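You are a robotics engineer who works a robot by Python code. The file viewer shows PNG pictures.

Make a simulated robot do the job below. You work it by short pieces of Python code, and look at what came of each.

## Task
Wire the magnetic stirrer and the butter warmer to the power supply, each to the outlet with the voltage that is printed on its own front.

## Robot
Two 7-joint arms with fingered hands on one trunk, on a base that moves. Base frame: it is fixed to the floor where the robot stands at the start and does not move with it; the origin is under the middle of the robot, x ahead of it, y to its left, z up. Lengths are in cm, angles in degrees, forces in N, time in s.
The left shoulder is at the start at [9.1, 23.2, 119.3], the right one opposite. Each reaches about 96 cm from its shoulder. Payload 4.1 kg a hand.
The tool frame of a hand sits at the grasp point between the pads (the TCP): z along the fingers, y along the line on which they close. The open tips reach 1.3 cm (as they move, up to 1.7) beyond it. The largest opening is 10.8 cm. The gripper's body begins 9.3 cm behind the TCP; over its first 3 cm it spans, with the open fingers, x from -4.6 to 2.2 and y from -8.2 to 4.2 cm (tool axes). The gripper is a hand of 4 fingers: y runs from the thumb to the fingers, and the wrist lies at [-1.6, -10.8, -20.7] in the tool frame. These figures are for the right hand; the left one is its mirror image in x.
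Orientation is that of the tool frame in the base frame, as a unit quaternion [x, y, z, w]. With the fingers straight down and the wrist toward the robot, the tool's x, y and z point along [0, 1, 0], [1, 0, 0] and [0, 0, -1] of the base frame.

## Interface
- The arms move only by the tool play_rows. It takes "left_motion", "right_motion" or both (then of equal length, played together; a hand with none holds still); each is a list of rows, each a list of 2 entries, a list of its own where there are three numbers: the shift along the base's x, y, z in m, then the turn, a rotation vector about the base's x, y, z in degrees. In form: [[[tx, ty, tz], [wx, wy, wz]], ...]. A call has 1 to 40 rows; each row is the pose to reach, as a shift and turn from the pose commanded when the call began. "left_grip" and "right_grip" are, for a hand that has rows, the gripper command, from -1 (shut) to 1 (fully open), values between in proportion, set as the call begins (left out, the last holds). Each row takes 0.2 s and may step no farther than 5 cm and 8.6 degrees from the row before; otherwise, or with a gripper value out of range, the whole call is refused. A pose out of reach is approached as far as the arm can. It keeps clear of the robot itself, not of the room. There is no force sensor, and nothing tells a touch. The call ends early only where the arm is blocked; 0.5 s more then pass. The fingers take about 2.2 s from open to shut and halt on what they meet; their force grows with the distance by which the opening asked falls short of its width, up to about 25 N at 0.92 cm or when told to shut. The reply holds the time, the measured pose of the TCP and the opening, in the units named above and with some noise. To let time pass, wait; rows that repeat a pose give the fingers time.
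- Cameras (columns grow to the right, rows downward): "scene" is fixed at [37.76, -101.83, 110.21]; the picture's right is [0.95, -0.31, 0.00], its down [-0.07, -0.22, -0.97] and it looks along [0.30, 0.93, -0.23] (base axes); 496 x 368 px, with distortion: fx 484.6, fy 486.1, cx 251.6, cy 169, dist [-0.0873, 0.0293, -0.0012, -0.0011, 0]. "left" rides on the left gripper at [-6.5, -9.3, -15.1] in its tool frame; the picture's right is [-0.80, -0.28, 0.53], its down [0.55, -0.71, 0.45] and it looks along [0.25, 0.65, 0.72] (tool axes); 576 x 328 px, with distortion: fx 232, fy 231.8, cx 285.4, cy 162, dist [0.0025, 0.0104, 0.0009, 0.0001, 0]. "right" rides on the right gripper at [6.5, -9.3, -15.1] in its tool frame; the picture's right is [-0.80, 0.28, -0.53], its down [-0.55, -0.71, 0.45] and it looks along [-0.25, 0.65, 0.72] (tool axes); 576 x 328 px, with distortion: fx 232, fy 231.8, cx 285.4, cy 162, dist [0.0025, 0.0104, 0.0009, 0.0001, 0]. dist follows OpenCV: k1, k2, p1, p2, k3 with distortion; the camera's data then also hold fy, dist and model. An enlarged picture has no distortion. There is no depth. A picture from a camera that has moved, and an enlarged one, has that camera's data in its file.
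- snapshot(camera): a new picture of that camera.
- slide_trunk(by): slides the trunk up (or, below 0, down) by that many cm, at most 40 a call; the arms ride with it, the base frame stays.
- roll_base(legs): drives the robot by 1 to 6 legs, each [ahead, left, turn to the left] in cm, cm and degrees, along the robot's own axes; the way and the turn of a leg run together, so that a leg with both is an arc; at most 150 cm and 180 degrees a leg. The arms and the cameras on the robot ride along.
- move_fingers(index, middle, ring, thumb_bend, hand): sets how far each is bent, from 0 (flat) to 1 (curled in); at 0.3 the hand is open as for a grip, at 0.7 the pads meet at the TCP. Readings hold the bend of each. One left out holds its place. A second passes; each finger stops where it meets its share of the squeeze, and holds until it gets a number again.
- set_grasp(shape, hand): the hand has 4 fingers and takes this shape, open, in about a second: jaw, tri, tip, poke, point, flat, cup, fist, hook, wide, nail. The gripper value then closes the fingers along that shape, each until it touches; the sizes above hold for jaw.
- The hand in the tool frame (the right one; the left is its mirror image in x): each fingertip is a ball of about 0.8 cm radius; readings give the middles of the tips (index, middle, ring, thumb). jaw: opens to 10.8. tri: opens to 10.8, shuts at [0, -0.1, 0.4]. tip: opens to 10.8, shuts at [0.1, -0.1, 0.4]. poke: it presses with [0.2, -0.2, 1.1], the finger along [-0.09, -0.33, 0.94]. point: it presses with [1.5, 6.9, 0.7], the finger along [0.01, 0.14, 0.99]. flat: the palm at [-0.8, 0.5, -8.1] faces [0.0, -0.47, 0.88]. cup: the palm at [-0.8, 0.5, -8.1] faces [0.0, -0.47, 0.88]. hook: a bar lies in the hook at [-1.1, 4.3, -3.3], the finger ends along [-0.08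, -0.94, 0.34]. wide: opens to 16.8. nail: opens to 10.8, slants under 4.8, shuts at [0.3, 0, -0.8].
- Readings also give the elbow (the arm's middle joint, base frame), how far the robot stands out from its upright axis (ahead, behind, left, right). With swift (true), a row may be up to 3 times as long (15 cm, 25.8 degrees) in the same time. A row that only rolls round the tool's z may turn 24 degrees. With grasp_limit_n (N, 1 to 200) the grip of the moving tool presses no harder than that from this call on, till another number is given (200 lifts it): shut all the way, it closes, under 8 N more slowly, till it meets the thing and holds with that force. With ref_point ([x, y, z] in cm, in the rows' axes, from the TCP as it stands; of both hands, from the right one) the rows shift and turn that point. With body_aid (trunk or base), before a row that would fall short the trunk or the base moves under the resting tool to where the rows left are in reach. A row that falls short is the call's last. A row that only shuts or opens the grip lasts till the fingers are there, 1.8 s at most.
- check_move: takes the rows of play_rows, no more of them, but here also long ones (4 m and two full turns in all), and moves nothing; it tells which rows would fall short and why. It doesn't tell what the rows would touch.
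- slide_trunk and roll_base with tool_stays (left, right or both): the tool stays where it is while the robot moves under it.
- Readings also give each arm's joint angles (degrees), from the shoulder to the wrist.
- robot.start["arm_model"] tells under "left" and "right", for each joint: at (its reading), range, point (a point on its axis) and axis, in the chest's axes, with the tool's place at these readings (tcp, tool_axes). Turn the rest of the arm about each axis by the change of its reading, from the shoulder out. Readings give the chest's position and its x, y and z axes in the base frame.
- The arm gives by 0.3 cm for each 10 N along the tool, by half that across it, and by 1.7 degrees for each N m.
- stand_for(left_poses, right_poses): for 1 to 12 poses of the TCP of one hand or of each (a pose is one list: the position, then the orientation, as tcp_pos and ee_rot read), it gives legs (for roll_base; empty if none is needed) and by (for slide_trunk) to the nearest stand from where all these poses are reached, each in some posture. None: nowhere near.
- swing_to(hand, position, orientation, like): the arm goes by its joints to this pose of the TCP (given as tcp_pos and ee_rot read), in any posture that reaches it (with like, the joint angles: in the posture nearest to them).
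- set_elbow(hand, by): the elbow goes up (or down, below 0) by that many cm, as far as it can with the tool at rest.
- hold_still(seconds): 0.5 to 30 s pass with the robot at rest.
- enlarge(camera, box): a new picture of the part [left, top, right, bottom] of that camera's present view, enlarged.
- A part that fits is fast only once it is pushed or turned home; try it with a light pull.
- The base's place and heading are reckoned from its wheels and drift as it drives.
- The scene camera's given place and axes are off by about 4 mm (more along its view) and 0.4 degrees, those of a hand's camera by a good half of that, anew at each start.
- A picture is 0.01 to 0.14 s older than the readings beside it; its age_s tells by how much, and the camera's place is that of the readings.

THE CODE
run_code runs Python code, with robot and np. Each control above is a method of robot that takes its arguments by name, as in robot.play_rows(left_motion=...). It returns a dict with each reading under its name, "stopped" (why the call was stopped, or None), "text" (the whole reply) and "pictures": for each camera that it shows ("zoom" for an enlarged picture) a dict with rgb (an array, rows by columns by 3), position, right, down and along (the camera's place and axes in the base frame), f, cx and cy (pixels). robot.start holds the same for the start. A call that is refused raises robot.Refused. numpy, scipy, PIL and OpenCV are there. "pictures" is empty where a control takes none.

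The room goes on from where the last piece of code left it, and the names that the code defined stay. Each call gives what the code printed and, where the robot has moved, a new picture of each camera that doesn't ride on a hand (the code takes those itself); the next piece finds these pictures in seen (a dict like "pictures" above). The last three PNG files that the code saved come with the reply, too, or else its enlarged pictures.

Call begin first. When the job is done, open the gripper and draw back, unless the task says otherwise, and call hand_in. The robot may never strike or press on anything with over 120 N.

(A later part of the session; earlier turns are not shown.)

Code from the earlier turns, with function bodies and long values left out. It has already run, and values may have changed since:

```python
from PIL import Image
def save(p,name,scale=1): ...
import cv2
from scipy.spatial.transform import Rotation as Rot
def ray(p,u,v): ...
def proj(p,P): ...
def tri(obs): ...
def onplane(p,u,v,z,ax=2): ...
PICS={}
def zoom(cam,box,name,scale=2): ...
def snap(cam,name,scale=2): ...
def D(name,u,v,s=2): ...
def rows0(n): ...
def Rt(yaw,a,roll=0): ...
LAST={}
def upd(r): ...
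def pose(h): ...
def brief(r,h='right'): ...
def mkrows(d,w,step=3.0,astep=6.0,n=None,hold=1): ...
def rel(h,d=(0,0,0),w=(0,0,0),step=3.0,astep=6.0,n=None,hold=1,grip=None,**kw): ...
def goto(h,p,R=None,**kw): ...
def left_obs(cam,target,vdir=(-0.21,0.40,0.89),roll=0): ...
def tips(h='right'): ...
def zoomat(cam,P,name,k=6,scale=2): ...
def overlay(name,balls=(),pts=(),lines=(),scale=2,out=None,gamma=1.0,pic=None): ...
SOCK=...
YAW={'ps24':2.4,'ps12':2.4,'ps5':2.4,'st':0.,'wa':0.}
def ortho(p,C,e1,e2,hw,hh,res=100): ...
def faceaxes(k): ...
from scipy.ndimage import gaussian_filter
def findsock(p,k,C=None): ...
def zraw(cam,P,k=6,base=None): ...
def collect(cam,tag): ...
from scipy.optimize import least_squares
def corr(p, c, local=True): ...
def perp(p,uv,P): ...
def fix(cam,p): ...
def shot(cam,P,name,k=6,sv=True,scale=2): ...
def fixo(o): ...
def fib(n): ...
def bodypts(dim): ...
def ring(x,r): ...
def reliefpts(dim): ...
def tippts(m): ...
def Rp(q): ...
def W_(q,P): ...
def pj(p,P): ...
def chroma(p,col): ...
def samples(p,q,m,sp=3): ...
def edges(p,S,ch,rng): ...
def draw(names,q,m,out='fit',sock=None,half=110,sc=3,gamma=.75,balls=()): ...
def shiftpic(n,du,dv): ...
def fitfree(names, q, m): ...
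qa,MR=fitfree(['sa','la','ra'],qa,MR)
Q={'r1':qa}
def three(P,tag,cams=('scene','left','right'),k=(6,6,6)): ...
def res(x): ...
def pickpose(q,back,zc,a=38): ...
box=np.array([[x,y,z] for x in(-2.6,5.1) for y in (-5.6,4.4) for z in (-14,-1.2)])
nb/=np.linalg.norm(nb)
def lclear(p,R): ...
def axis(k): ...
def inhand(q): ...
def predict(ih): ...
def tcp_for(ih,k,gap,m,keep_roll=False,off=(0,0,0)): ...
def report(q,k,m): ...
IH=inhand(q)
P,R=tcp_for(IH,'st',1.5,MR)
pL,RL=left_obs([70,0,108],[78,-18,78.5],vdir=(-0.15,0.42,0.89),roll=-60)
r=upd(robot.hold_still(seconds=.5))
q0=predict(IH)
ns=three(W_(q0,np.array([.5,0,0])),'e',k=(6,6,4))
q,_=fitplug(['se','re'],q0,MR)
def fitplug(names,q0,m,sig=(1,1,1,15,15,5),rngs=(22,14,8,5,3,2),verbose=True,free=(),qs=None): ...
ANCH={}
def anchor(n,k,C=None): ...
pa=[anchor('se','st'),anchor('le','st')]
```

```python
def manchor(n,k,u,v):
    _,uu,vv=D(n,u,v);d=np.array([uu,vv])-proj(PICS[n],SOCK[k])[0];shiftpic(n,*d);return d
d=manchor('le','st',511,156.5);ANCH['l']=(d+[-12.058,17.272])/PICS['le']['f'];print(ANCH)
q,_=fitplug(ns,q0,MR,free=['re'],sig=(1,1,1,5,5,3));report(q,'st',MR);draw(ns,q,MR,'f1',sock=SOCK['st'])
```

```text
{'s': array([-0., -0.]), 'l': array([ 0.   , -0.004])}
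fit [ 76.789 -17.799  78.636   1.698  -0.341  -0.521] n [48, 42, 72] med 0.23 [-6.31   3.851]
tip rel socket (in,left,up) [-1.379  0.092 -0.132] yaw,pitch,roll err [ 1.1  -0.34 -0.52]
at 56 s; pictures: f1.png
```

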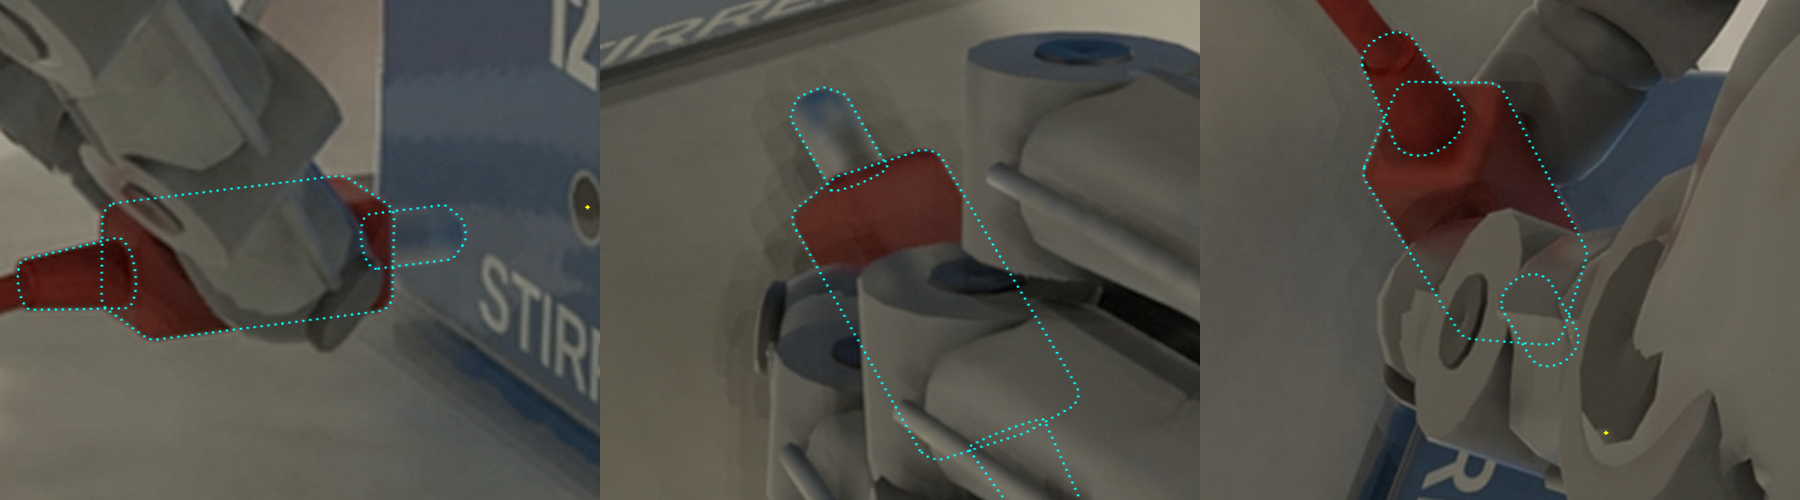

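```python
REF={}
def hp(rgb):
    g=np.log(rgb.astype(float).mean(2)+8);return (gaussian_filter(g,.8)-gaussian_filter(g,4)).astype(np.float32)
def reanchor(n,k,ref,up=(0.75,2.3),hw=1.1,R=14):
    p=PICS[n];e1,e2=faceaxes(k);Cn=np.array([SOCK[k]+a*e1-b*e2 for a in(-hw,hw) for b in up])
    ur=pj(ref,Cn).astype(np.float32);un=pj(p,Cn).astype(np.float32);Hm=cv2.getPerspectiveTransform(ur,un)
    Hh,Ww=p['rgb'].shape[:2];w=cv2.warpPerspective(hp(ref['rgb']),Hm,(Ww,Hh),flags=cv2.INTER_CUBIC)
    mk=np.zeros((Hh,Ww),np.uint8);cv2.fillConvexPoly(mk,np.round(un[[0,1,3,2]]).astype(np.int32),1);ys,xs=np.nonzero(mk)
    g=np.pad(hp(p['rgb']),R+1);t=w[ys,xs];t=t-t.mean();t/=np.linalg.norm(t);c=np.zeros((2*R+1,2*R+1))
    for i in range(2*R+1):
        for j in range(2*R+1):
            v=g[ys+i+1,xs+j+1];v=v-v.mean();c[i,j]=v@t/(np.linalg.norm(v)+1e-9)
    i,j=np.unravel_index(np.argmax(c[1:-1,1:-1]),(2*R-1,2*R-1));i+=1;j+=1
    di=(c[i-1,j]-c[i+1,j])/(2*(c[i-1,j]-2*c[i,j]+c[i+1,j]));dj=(c[i,j-1]-c[i,j+1])/(2*(c[i,j-1]-2*c[i,j]+c[i,j+1]))
    d=np.array([j+dj-R,i+di-R]);shiftpic(n,*d);print('  re-anchor',n,d,c[i,j].round(2),end=';')
REF['st']={'s':PICS['se'],'l':PICS['le']}
def look(k,m,q0,out='f1',cams=('scene','left','right'),rngs=(12,8,5,3,2),sig=(1,1,1,5,5,3)):
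    ns=three(W_(q0,np.array([.3,0,0]))+[0,0,.5],'e',cams=cams,k=[4 if c=='right' else 6 for c in cams])
    for n in ns:
        if n[0] in REF[k]: reanchor(n,k,REF[k][n[0]])
    print()
    q,_=fitplug(ns,q0,m,free=['re'],sig=sig,rngs=rngs);report(q,k,m);draw(ns,q,m,out,sock=SOCK[k]);return q
def servo(q,k,m,gap,off=(0,0,0),roll=True,**kw):
    ih=inhand(q);P,R=tcp_for(ih,k,gap,m,off=off);p0,R0=pose('right')
    print('move',P-p0,(R*R0.inv()).as_rotvec(degrees=True))
    r=goto('right',P,R,step=.4,astep=2,hold=3,**kw);brief(r);return predict(ih)
q0=servo(q,'st',MR,.35);q=look('st',MR,q0)
```

```text
move [ 1.031 -0.035  0.147] [ 0.514  0.351 -1.096]
t 57.7 stopped None right [76.17, -18.02, 79.57] [-0.013, 0.95, 0.01, 0.313] w 1.23 j [60.7, 54.0, -89.6, 111.2, 21.9, -23.7, 5.0] elb [49.49, -57.8, 107.77]
  re-anchor se [ 0.213 -0.444] 0.96;  re-anchor le [-0.275 -5.186] 0.93;
fit [ 77.771 -17.948  78.862   0.58   -0.004  -0.352] n [52, 37, 73] med 0.17 [-2.308 -1.364]
tip rel socket (in,left,up) [-0.397 -0.086  0.089] yaw,pitch,roll err [-0.02 -0.   -0.35]
at 58 s; pictures: scene, f1.png
```

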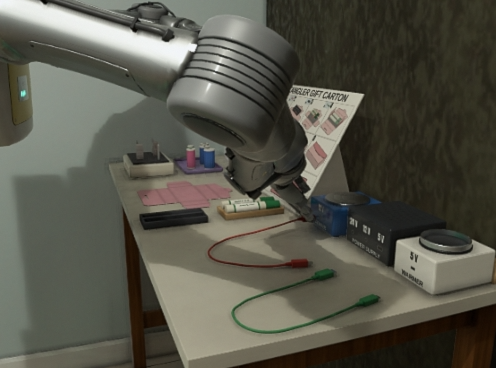

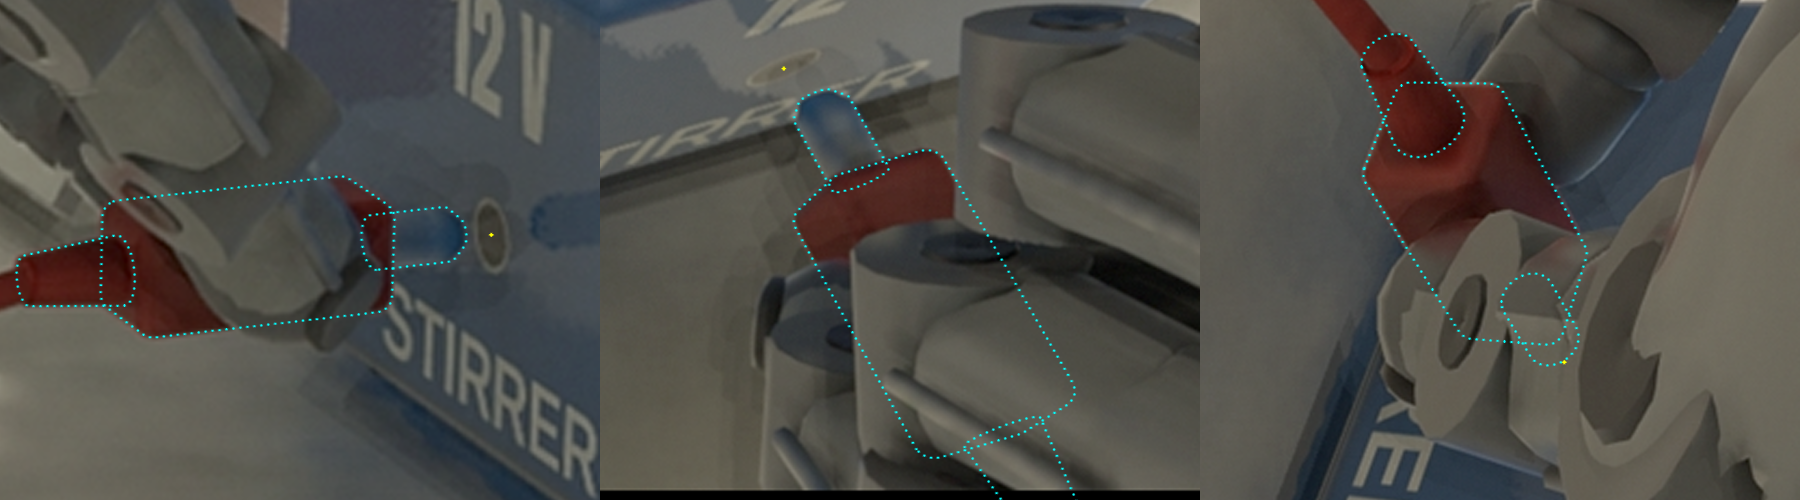

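```python
def nudge(q,k,d,w=(0,0,0),**kw):
    ih=inhand(q);dd=Rot.from_euler('z',YAW[k],degrees=True).apply(d)
    kw.setdefault('step',.15);kw.setdefault('hold',3)
    r=rel('right',dd,w,**kw);brief(r);return predict(ih)
q0=nudge(q,'st',[.3,.07,-.07]);q=look('st',MR,q0)
```

```text
t 59.4 stopped None right [76.29, -17.9, 79.57] [-0.013, 0.95, 0.01, 0.313] w 1.25 j [61.0, 53.8, -89.7, 110.7, 22.2, -23.4, 4.9] elb [49.55, -57.79, 107.89]
  re-anchor se [ 0.181 -0.145] 0.97;  re-anchor le [-0.671 -4.9  ] 0.88;
fit [ 78.038 -17.85   78.846   1.032   0.035  -0.358] n [49, 35, 73] med 0.23 [-10.252  -1.339]
tip rel socket (in,left,up) [-0.129  0.017  0.072] yaw,pitch,roll err [ 0.43  0.03 -0.36]
at 59 s; pictures: scene, f1.png
```

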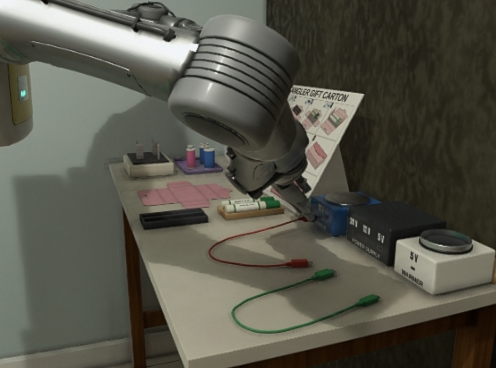

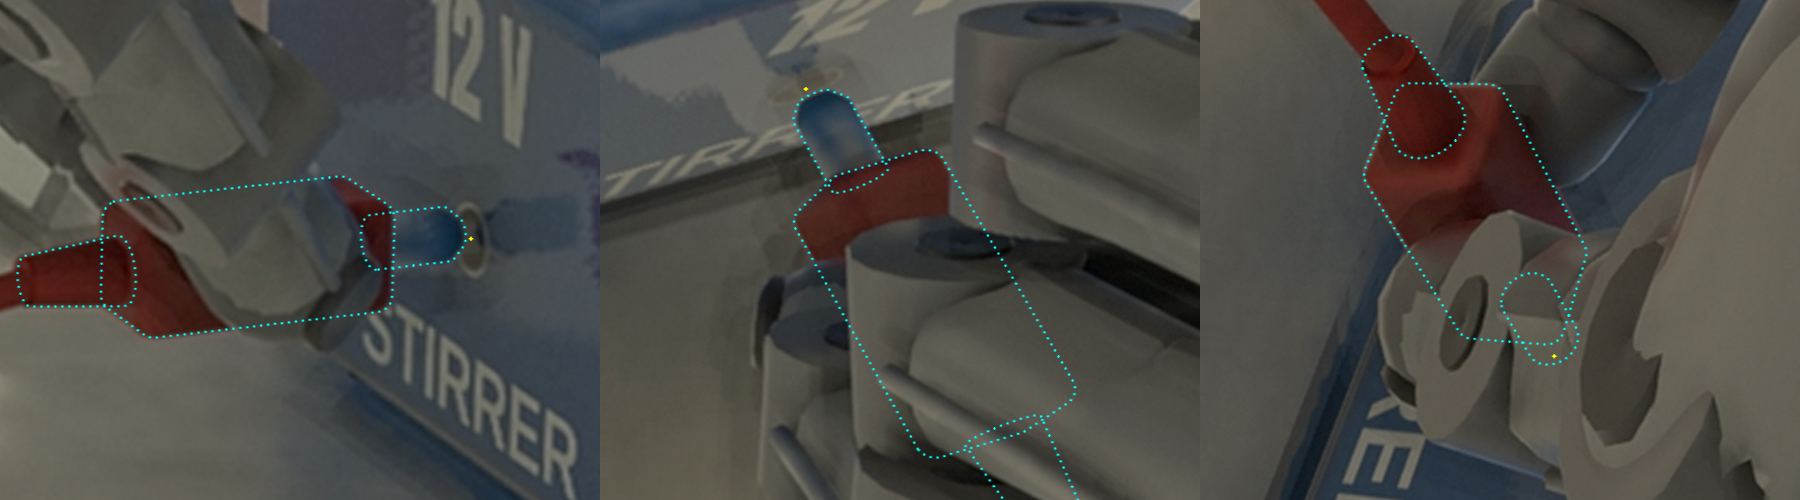

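```python
q0=nudge(q,'st',[.05,0,-.06],hold=2)
q0=nudge(q0,'st',[.55,0,0]);q=look('st',MR,q0);print(inhand(q)[0])
```

```text
t 60.6 stopped None right [76.38, -17.91, 79.43] [-0.013, 0.95, 0.01, 0.313] w 1.24 j [61.0, 53.6, -89.8, 110.4, 22.3, -23.3, 4.8] elb [49.61, -57.53, 107.7]
t 62.5 stopped None right [76.91, -17.95, 79.48] [-0.014, 0.95, 0.01, 0.313] w 1.18 j [61.6, 53.4, -90.1, 109.7, 23.0, -22.7, 4.5] elb [49.92, -57.25, 107.79]
  re-anchor se [ 0.125 -0.355] 0.93;  re-anchor le [-0.81 -4.84] 0.54;
fit [ 78.464 -17.851  78.806  -1.425   2.025  -0.641] n [47, 30, 68] med 0.19 [-3.092 -3.898]
tip rel socket (in,left,up) [ 0.295 -0.029 -0.001] yaw,pitch,roll err [-2.02  2.03 -0.64]
[-0.851  0.041  1.468]
at 63 s; pictures: scene, f1.png
```

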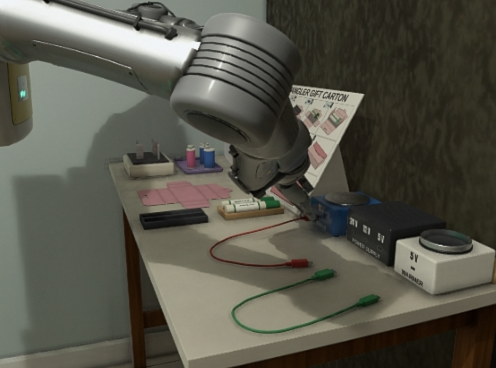

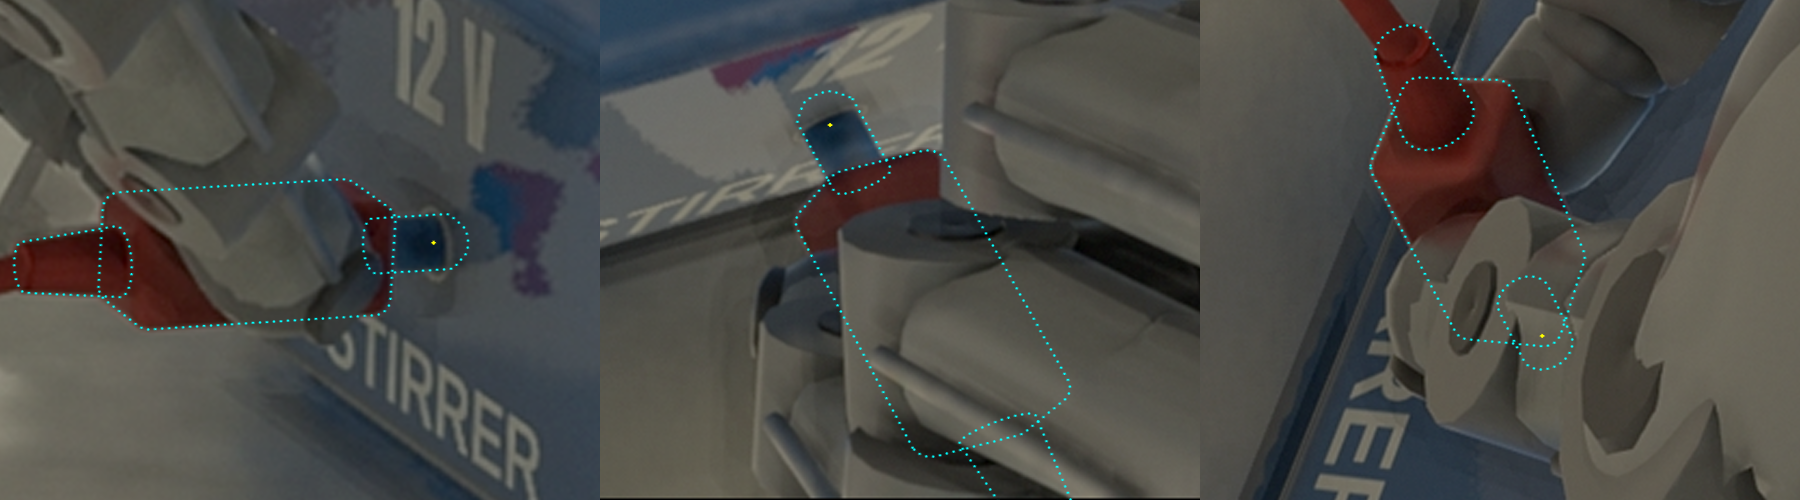

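```python
q0=nudge(q,'st',[.5,-.04,-.06]);q=look('st',MR,q0);print(inhand(q)[0],LAST['right_fingertips'])
```

```text
t 64.5 stopped None right [77.17, -17.97, 79.44] [-0.013, 0.95, 0.01, 0.312] w 1.17 j [62.0, 53.2, -90.4, 109.0, 23.7, -22.1, 4.3] elb [50.21, -57.19, 108.23]
  re-anchor se [ 0.168 -0.377] 0.91;  re-anchor le [ 1.209 -3.776] 0.68;
fit [ 78.675 -17.833  78.775  -1.422   1.489  -1.337] n [43, 27, 69] med 0.18 [ 0.756 -5.906]
tip rel socket (in,left,up) [ 0.506 -0.013 -0.023] yaw,pitch,roll err [-2.02  1.49 -1.34]
[-0.82   0.083  1.43 ] [[0.13, 1.16, 0.36], [-0.81, -0.28, -6.32], [-2.71, -0.44, -7.14], [0.09, -0.97, 0.19]]
at 64 s; pictures: scene, f1.png
```

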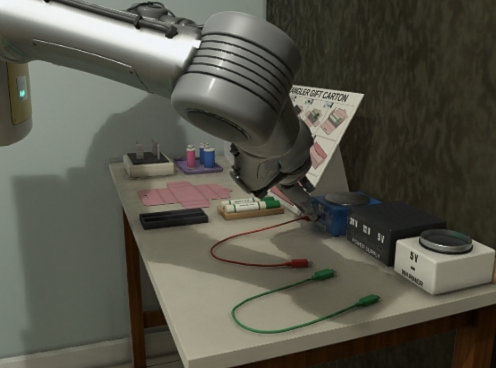

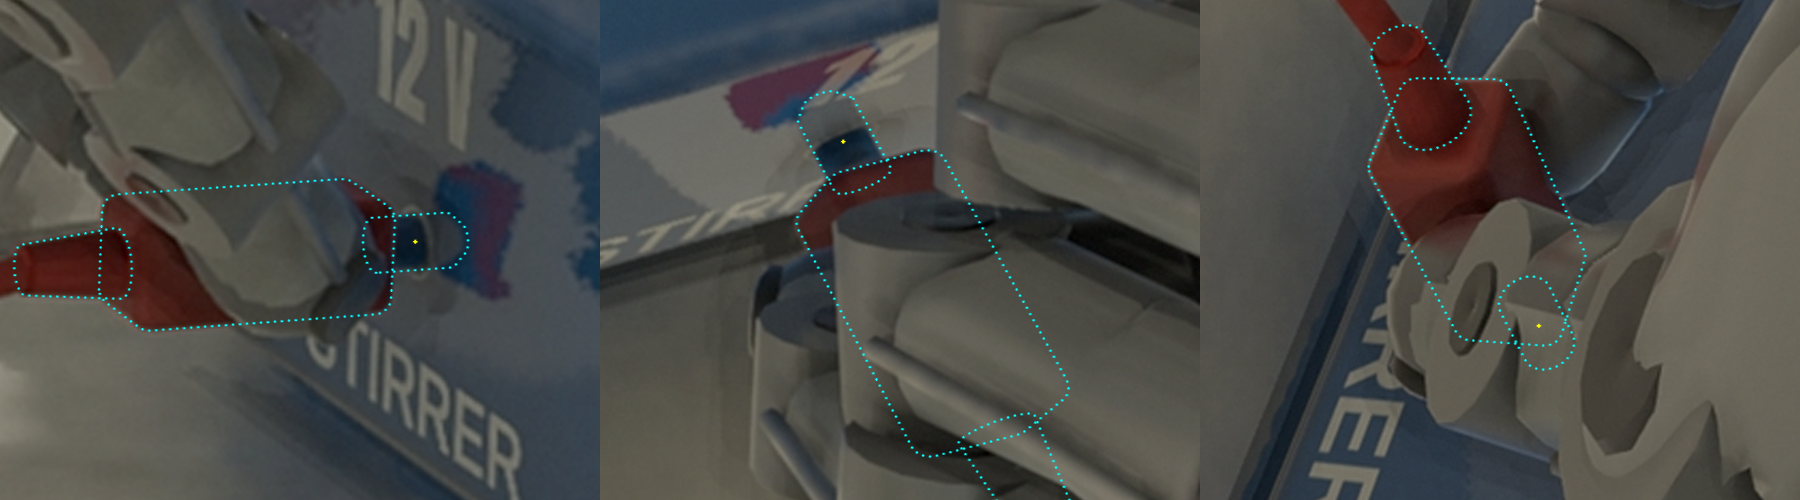

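```python
q1=nudge(q,'st',[.6,-.02,-.03]);q=look('st',MR,q1);print(inhand(q)[0],LAST['right_fingertips'])
```

```text
t 66.5 stopped None right [77.62, -17.93, 79.29] [-0.013, 0.95, 0.011, 0.311] w 1.17 j [62.5, 52.9, -90.8, 108.0, 24.4, -21.4, 4.0] elb [50.27, -57.16, 108.06]
  re-anchor se [-0.097 -0.815] 0.84;  re-anchor le [ 0.839 -4.104] 0.65;
fit [ 79.105 -17.845  78.738  -0.629   0.465  -1.759] n [32, 8, 64] med 0.15 [-2.093 -2.213]
tip rel socket (in,left,up) [ 0.937 -0.017 -0.043] yaw,pitch,roll err [-1.23  0.46 -1.76]
[-0.872  0.031  1.325] [[0.13, 1.16, 0.36], [-0.81, -0.28, -6.32], [-2.71, -0.44, -7.14], [0.14, -1.01, 0.2]]
at 67 s; pictures: scene, f1.png
```

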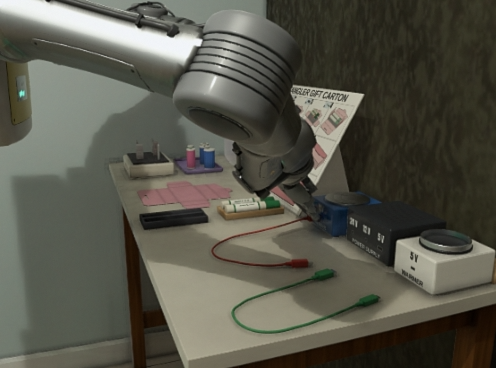

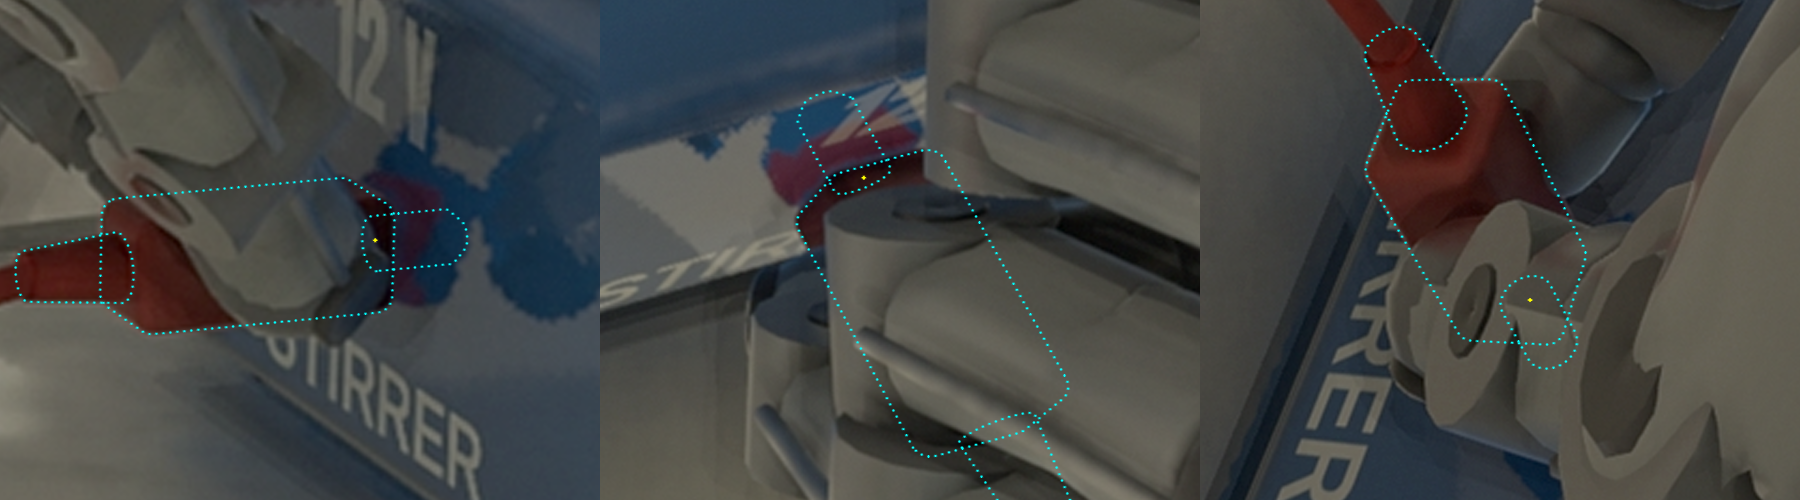

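```python
q1=nudge(q,'st',[.3,0,0]);q=look('st',MR,q,rngs=(8,5,3,2));print(inhand(q)[0],LAST['right_fingertips'])
```

```text
t 68.0 stopped None right [77.93, -17.92, 79.52] [-0.014, 0.95, 0.011, 0.311] w 1.17 j [62.9, 52.8, -91.1, 107.4, 25.0, -20.8, 3.7] elb [50.41, -56.72, 108.55]
  re-anchor se [ 7.666 -2.038] 0.8;  re-anchor le [-11.02  -13.487] 0.49;
fit [ 79.102 -17.949  78.775  -0.035   0.312  -2.609] n [33, 9, 65] med 0.18 [5.278 2.491]
tip rel socket (in,left,up) [ 0.933 -0.111 -0.004] yaw,pitch,roll err [-0.64  0.31 -2.61]
[-0.503 -0.077  1.292] [[0.13, 1.16, 0.36], [-0.81, -0.28, -6.32], [-2.71, -0.44, -7.14], [0.18, -0.9, 0.17]]
at 68 s; pictures: scene, f1.png
```

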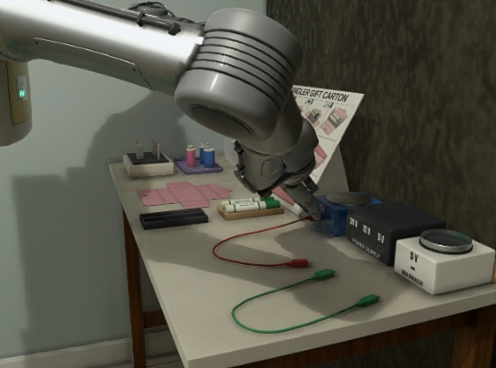

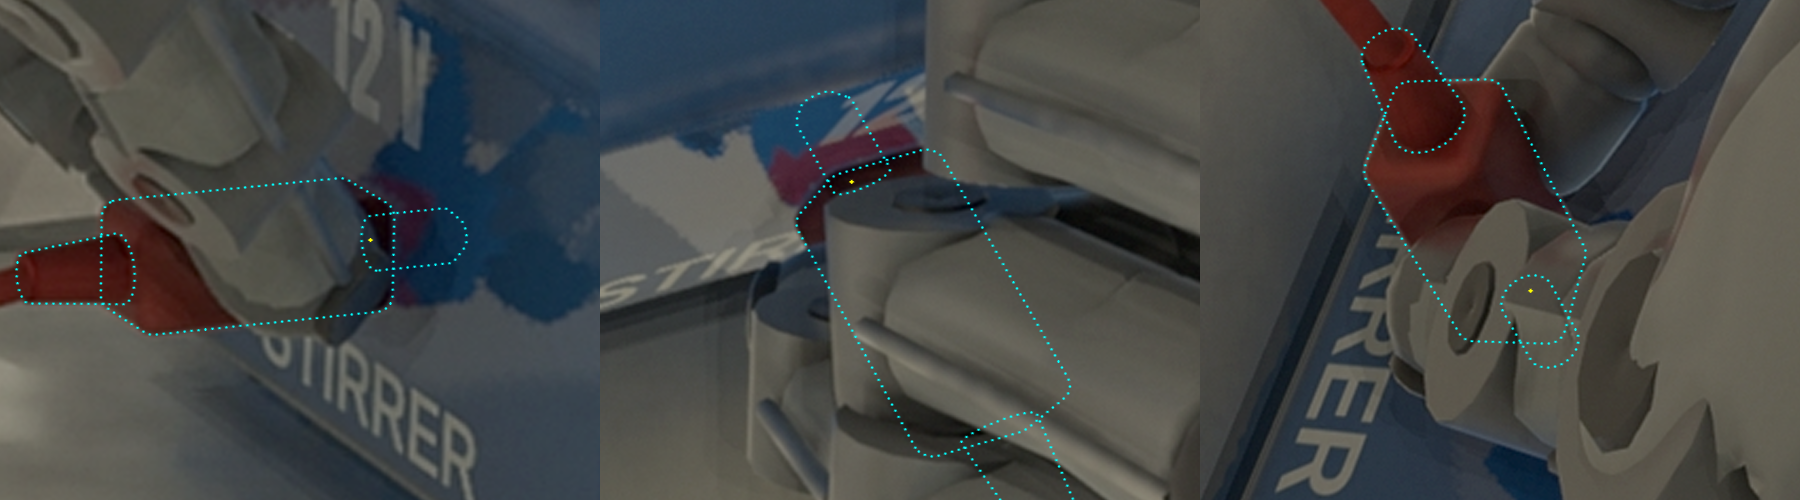

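```python
SOCK['st']=SOCK['st']+axis('st')*.28
for c in 'sl':
    p=dict(REF['st'][c]);p['position']=p['position']+axis('st')*.28;REF['st'][c]=p
q[:3]=SOCK['st']-axis('st')*.02
q1=nudge(q,'st',[-.8,0,0],step=.2);q=look('st',MR,q,rngs=(8,5,3,2));print(inhand(q)[0],LAST['right_fingertips'])
```

```text
t 70.0 stopped None right [77.68, -17.96, 79.39] [-0.013, 0.949, 0.01, 0.314] w 1.15 j [62.1, 52.9, -90.3, 108.2, 23.8, -21.8, 4.0] elb [50.21, -56.99, 107.92]
  re-anchor se [ 0.072 -0.78 ] 0.88;  re-anchor le [-7.413 -6.113] 0.62;
fit [ 79.379 -17.865  78.745   0.744  -1.138  -1.905] n [37, 19, 64] med 0.14 [-0.492 -1.069]
tip rel socket (in,left,up) [ 0.931 -0.017 -0.009] yaw,pitch,roll err [ 0.14 -1.14 -1.91]
[-0.981  0.035  1.533] [[0.13, 1.16, 0.36], [-0.81, -0.28, -6.32], [-2.71, -0.44, -7.14], [0.12, -1.01, 0.2]]
at 70 s; pictures: scene, f1.png
```

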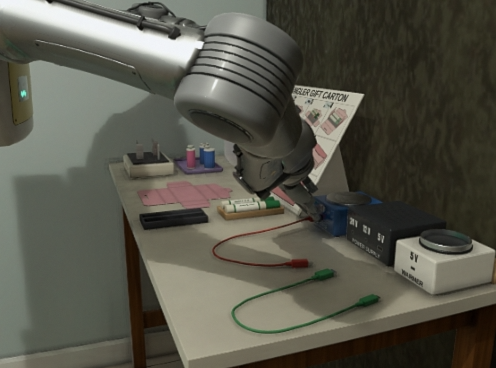

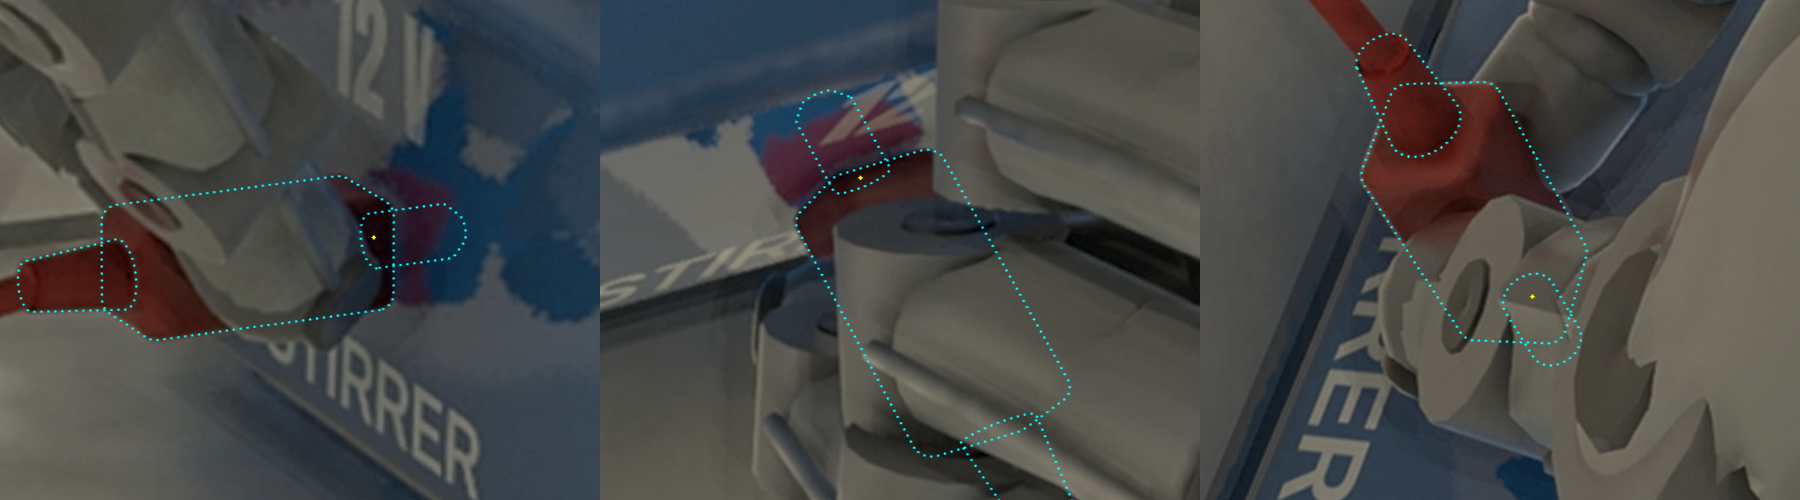

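```python
q1=nudge(q,'st',[.55,0,0],step=.2);q1=nudge(q,'st',[-.25,0,0],step=.2,hold=1)
r=rel('right',n=1,hold=4,grip=-0.58);brief(r);print(r['right_fingertips'])
r=rel('right',(-1.5,0,3.5),step=.7);r=rel('right',(-4,-3,2),step=2);brief(r)
q=look('st',MR,q,cams=('scene','left'),rngs=(8,5,3,2))
```

```text
t 71.7 stopped None right [77.77, -17.9, 79.38] [-0.014, 0.95, 0.011, 0.313] w 1.19 j [62.5, 52.8, -90.8, 107.6, 24.6, -21.1, 3.7] elb [50.24, -57.02, 108.34]
t 72.8 stopped None right [77.74, -17.91, 79.42] [-0.013, 0.95, 0.009, 0.312] w 1.18 j [62.4, 52.9, -90.6, 107.9, 24.3, -21.4, 3.8] elb [50.36, -56.92, 108.08]
t 74.8 stopped None right [78.0, -17.86, 79.28] [-0.012, 0.95, 0.009, 0.312] w 2.28 j [62.3, 52.8, -90.6, 107.8, 24.2, -21.5, 3.8] elb [49.92, -57.12, 108.39]
[[0.05, 1.86, 0.41], [-0.96, -0.43, -5.08], [-2.7, -0.84, -6.05], [-0.08, -1.92, 0.38]]
t 77.7 stopped None right [72.27, -20.93, 84.92] [-0.012, 0.95, 0.009, 0.312] w 2.3 j [63.0, 63.4, -89.5, 123.3, 23.1, -26.5, 6.2] elb [46.66, -61.61, 111.97]
  re-anchor se [ 0.098 -0.78 ] 0.98;  re-anchor le [-6.942 -5.894] 0.94;
fit [ 79.384 -17.845  78.761   0.342  -0.997  -2.112] n [84, 133] med 0.16 []
tip rel socket (in,left,up) [ 0.937 -0.003  0.004] yaw,pitch,roll err [-0.26 -1.   -2.11]
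at 78 s; pictures: scene, f1.png
```

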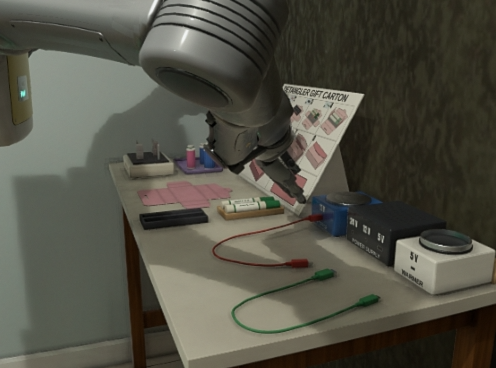

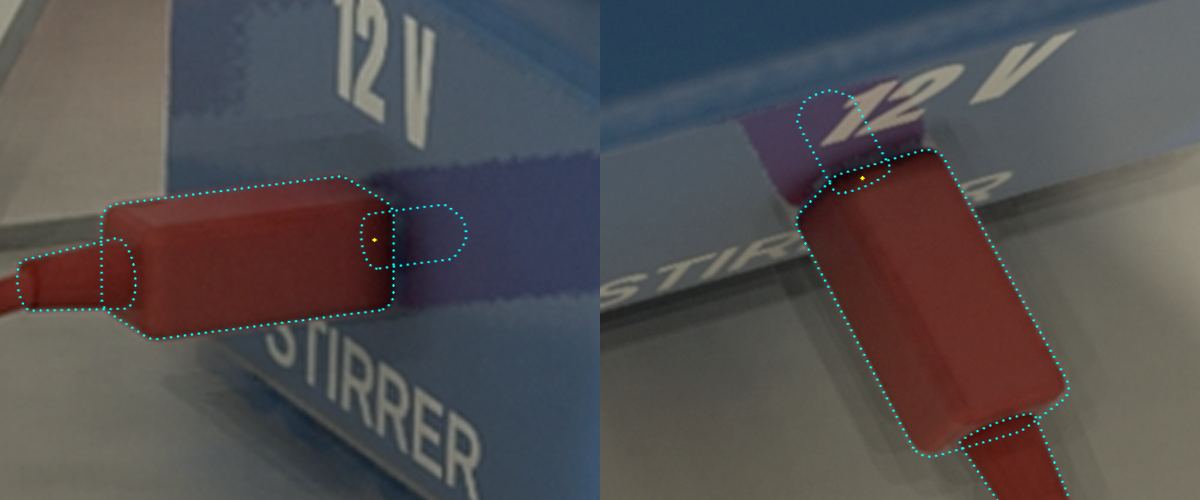

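```python
Q['r1']=q
pp,RR=pickpose(Q['r2'],1.55,76.85)
r=goto('right',pp+[0,0,6],RR,hold=2);brief(r)
pL,RL=left_obs([70.5,-14,108],[80,-32,78.5],vdir=(-0.15,0.42,0.89),roll=-60);print(lclear(pL,RL))
r=goto('left',pL,RL);brief(r,'left')
r=upd(robot.hold_still(seconds=.5))
def ontable(key,m):
    ns=three(W_(Q[key],np.array([-1.,0,0])),'p',cams=('scene','right'),k=(6,5))
    q0=Q[key].copy();q0[4:]=0
    q,_=fitplug(ns,q0,m,sig=(1,1,.01,15,.1,.1),free=['rp']);qr,_=fitplug(['rp'],q,m,sig=(1,1,.01,15,.1,.1),verbose=False);draw(ns,q,m,'f1');return q
q=ontable('r2',MR);print(Q['r2'])
shot('left',SOCK['ps12']+[-.7,0,.5],'lref',6,sv=False);shot('scene',SOCK['ps12']+[-.7,0,.5],'sref',6,sv=False)
pa=[anchor('sref','ps12'),anchor('lref','ps12')];overlay('lref',pts=[SOCK[k] for k in ['ps24','ps12','ps5']],gamma=.7)
```

```text
t 79.5 stopped None right [67.86, -32.72, 83.29] [0.081, 0.942, -0.031, 0.325] w 2.3 j [45.3, 76.7, -80.9, 129.2, 7.2, -27.8, 15.1] elb [36.87, -68.21, 111.21]
(4.9, array([ 68.8, -16.7,  87.3]), array([ 82.5,  -2.8, 104.4]))
t 81.2 stopped None left [75.11, -14.48, 89.77] [0.618, 0.741, -0.251, 0.077] w 0.0 j [86.2, 40.6, -85.3, 90.1, -106.0, 51.2, -86.7] elb [57.53, 26.1, 119.13]
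fit [ 69.456 -33.23   76.547 -14.015  -0.002  -0.002] n [106, 131] med 0.21 [0.145 0.585]
[ 69.459 -33.127  76.545 -10.427  -0.126  -0.003]
anchor sref [-0.194  0.097] 0.99
anchor lref [-4.712 11.196] 0.62
at 82 s; pictures: scene, f1.png, lref_o.png
```

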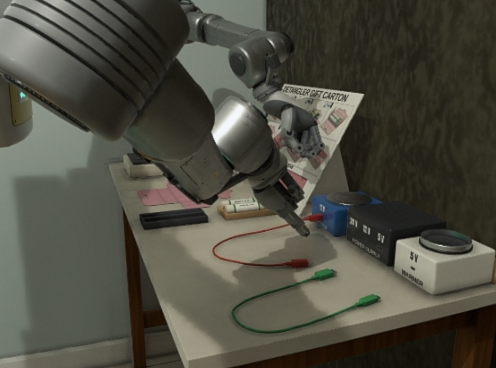

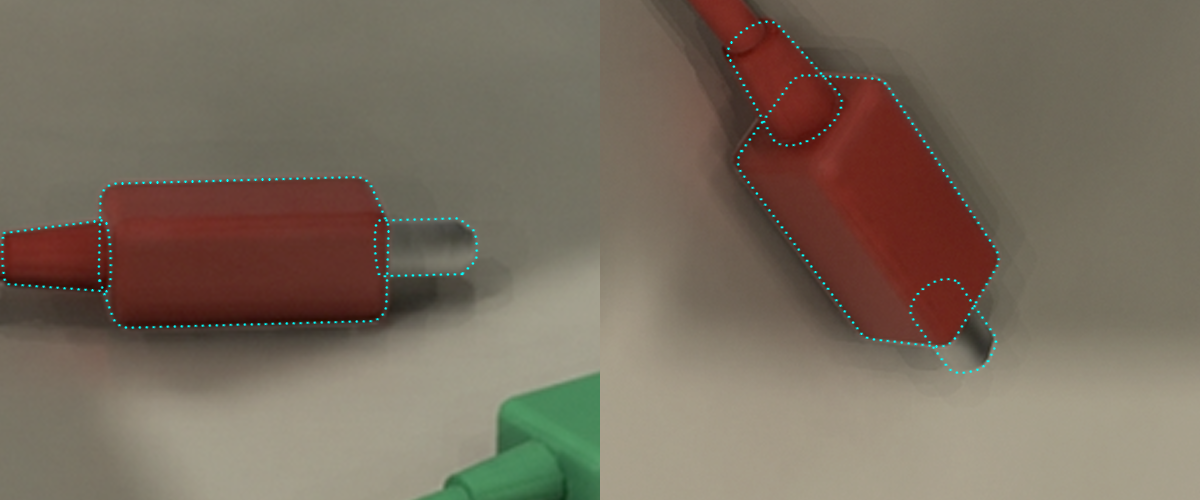

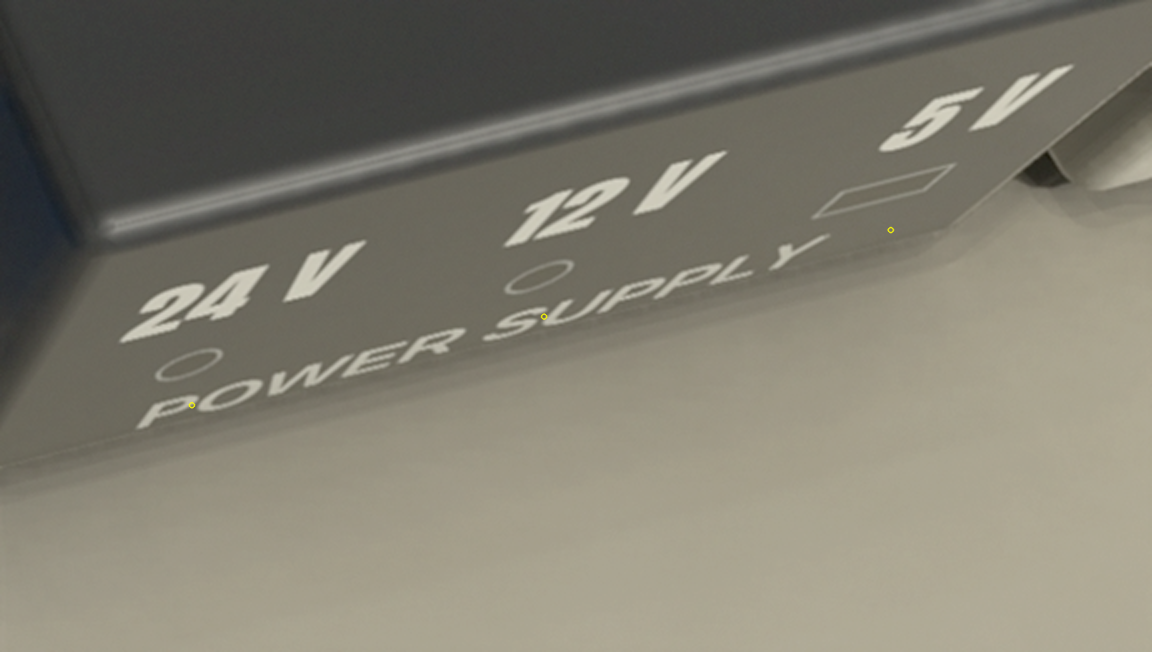

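```python
print(manchor('lref','ps12',539.5,277.5)+[-4.712,11.196]);print((proj(PICS['lref'],[SOCK['ps24'],SOCK['ps5']])+.5)*2-.5)
REF['ps12']={'s':PICS['sref'],'l':PICS['lref']}
Q['r2']=q
def pick(key,m,back,zc,lift=2.2,a=38):
    pp,RR=pickpose(Q[key],back,zc,a)
    r=goto('right',pp+[0,0,1.3],RR,step=1.5,hold=2);r=goto('right',pp+[0,0,.8],RR,hold=2)
    r=goto('right',pp,RR,step=.4,hold=2);brief(r);print(pp,tips()[[0,3]])
    r=rel('right',n=1,hold=6,grip=-1,grasp_limit_n=8);brief(r);print(tips()[[0,3]])
    r=rel('right',(0,0,lift),step=.6,hold=1)
    r=rel('right',n=1,hold=4,grip=-1,grasp_limit_n=25);brief(r);print(r['right_fingertips'])
    q0=Q[key]+[0,0,lift,0,0,0]
    ns=three(W_(q0,np.array([-1.,0,0])),'e',cams=('scene','right'),k=(6,4))
    q,_=fitplug(ns,q0,m,sig=(1,.2,1,5,10,3),free=['re']);draw(ns,q,m,'f1',balls=tips()[[0,3]]);return q
q=pick('r2',MR,1.5,76.85);print(inhand(q)[0])
```

```text
[-6.775 -8.123]
[[187.312 366.114]
 [886.164 190.895]]
t 84.9 stopped None right [67.76, -32.7, 77.22] [0.116, 0.938, -0.036, 0.325] w 2.3 j [35.8, 70.2, -76.7, 123.5, -1.5, -29.8, 18.7] elb [35.76, -67.1, 105.15]
[ 67.823 -32.719  77.246] [[ 68.417 -30.944  76.881]
 [ 67.587 -34.633  76.956]]
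t 87.3 stopped None right [67.77, -32.7, 77.24] [0.116, 0.938, -0.036, 0.325] w 0.87 j [35.8, 70.2, -76.6, 123.5, -1.5, -29.8, 18.7] elb [35.76, -67.1, 105.15]
[[ 68.26  -31.674  76.78 ]
 [ 67.653 -33.967  76.986]]
t 89.9 stopped None right [67.89, -32.79, 79.53] [0.116, 0.938, -0.036, 0.325] w 0.85 j [38.0, 72.3, -77.1, 126.3, 0.9, -30.9, 18.4] elb [35.99, -67.51, 106.79]
[[0.06, 1.13, 0.36], [-0.9, -0.2, -6.32], [-2.78, -0.55, -7.02], [0.02, -1.17, 0.35]]
fit [ 69.384 -33.321  78.689 -16.324  -0.122   0.298] n [61, 65] med 0.18 [-1.954  2.   ]
[-0.722 -0.162  1.635]
at 90 s; pictures: scene, f1.png
```

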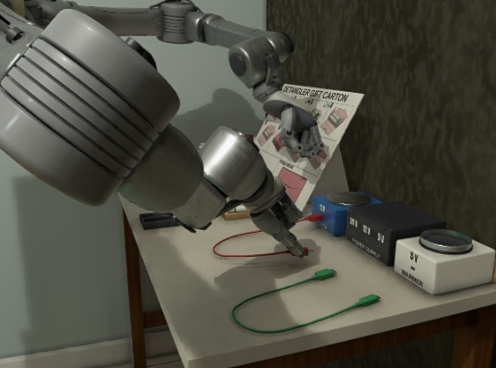

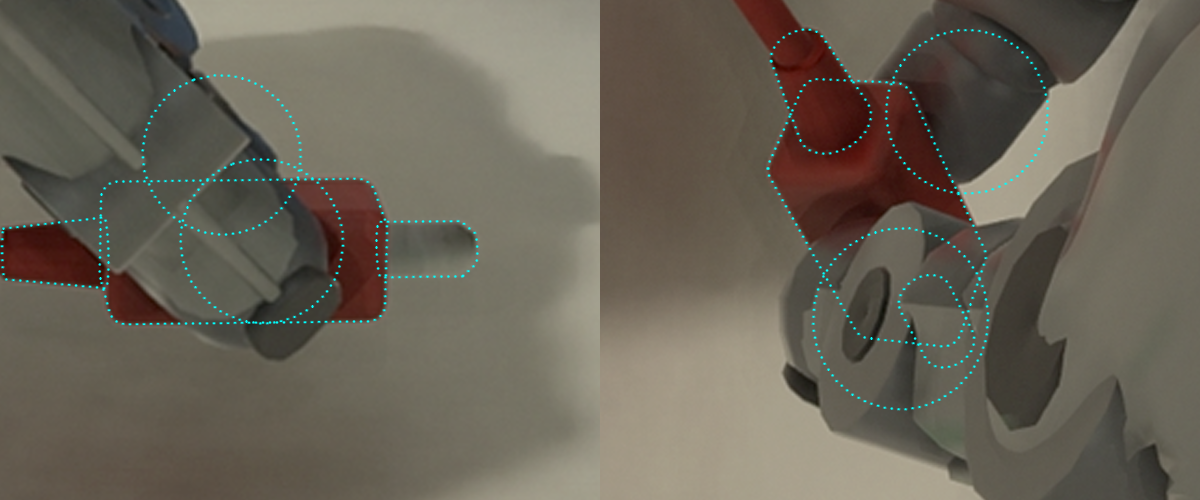

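```python
IH=inhand(q);P,R=tcp_for(IH,'ps12',1.3,MR)
r=goto('right',P,R,step=1,astep=3,hold=3);brief(r)
q=look('ps12',MR,predict(IH),rngs=(20,12,8,5,3,2))
```

```text
t 93.1 stopped None right [77.36, -31.73, 79.5] [-0.038, 0.944, 0.014, 0.326] w 0.8 j [65.0, 68.5, -100.4, 106.7, 21.9, -1.7, 1.3] elb [44.61, -63.47, 114.19]
  re-anchor se [0.193 0.068] 0.99;  re-anchor le [-7.235 -8.225] 0.95;
fit [ 79.074 -31.802  78.753   3.226   0.018  -1.742] n [47, 40, 74] med 0.22 [-0.94   2.102]
tip rel socket (in,left,up) [-1.336  0.078  0.015] yaw,pitch,roll err [ 0.63  0.02 -1.74]
at 93 s; pictures: scene, f1.png
```

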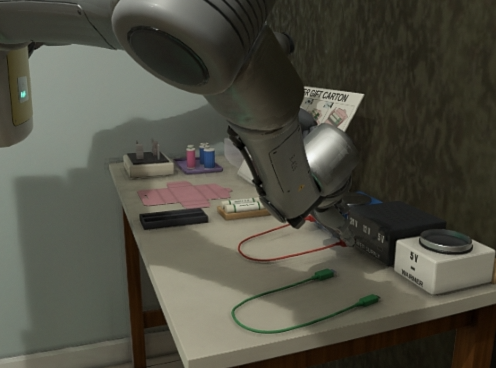

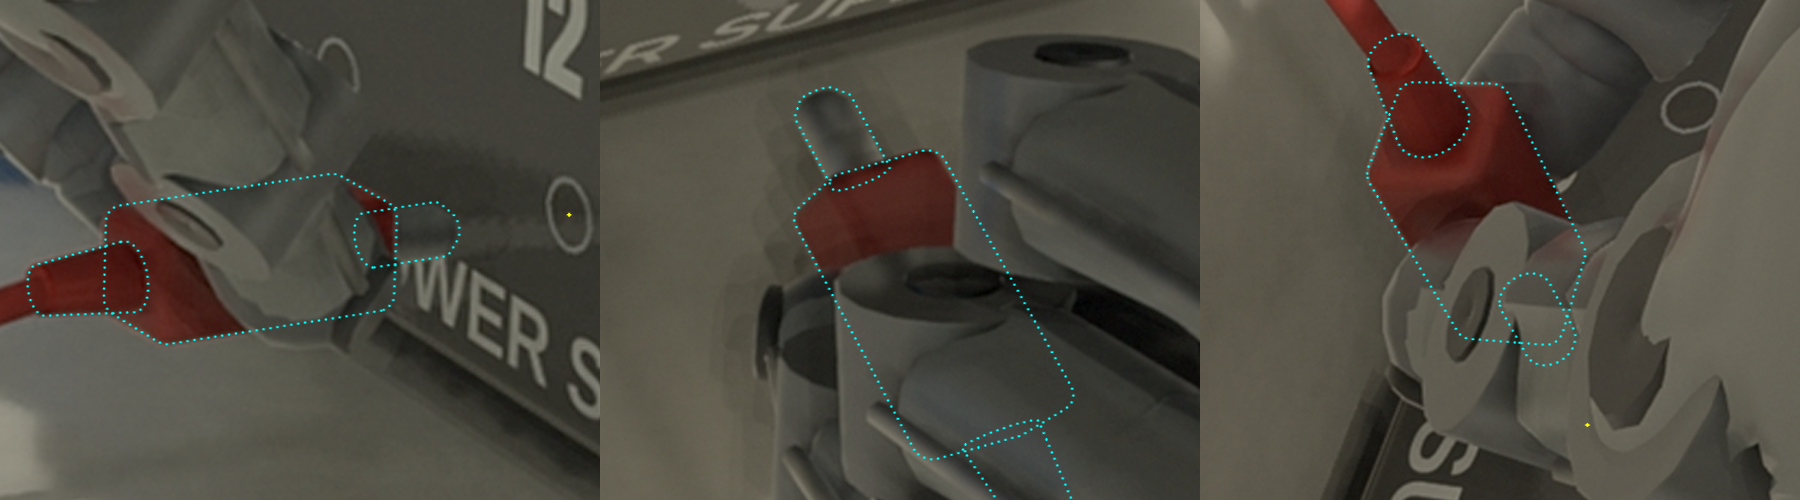

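```python
q0=nudge(q,'ps12',[1.15,-.06,-.02],step=.3);q=look('ps12',MR,q0)
```

```text
t 95.8 stopped None right [78.49, -31.7, 79.52] [-0.038, 0.944, 0.014, 0.326] w 0.87 j [66.7, 67.3, -101.9, 104.6, 22.9, -0.4, 1.5] elb [45.22, -62.9, 114.49]
  re-anchor se [ 0.019 -0.142] 0.98;  re-anchor le [-6.955 -8.028] 0.93;
fit [ 80.243 -31.77   78.76    2.925   0.19   -2.85 ] n [48, 34, 73] med 0.2 [ 7.652 -0.846]
tip rel socket (in,left,up) [-0.167  0.053  0.02 ] yaw,pitch,roll err [ 0.33  0.19 -2.85]
at 96 s; pictures: scene, f1.png
```

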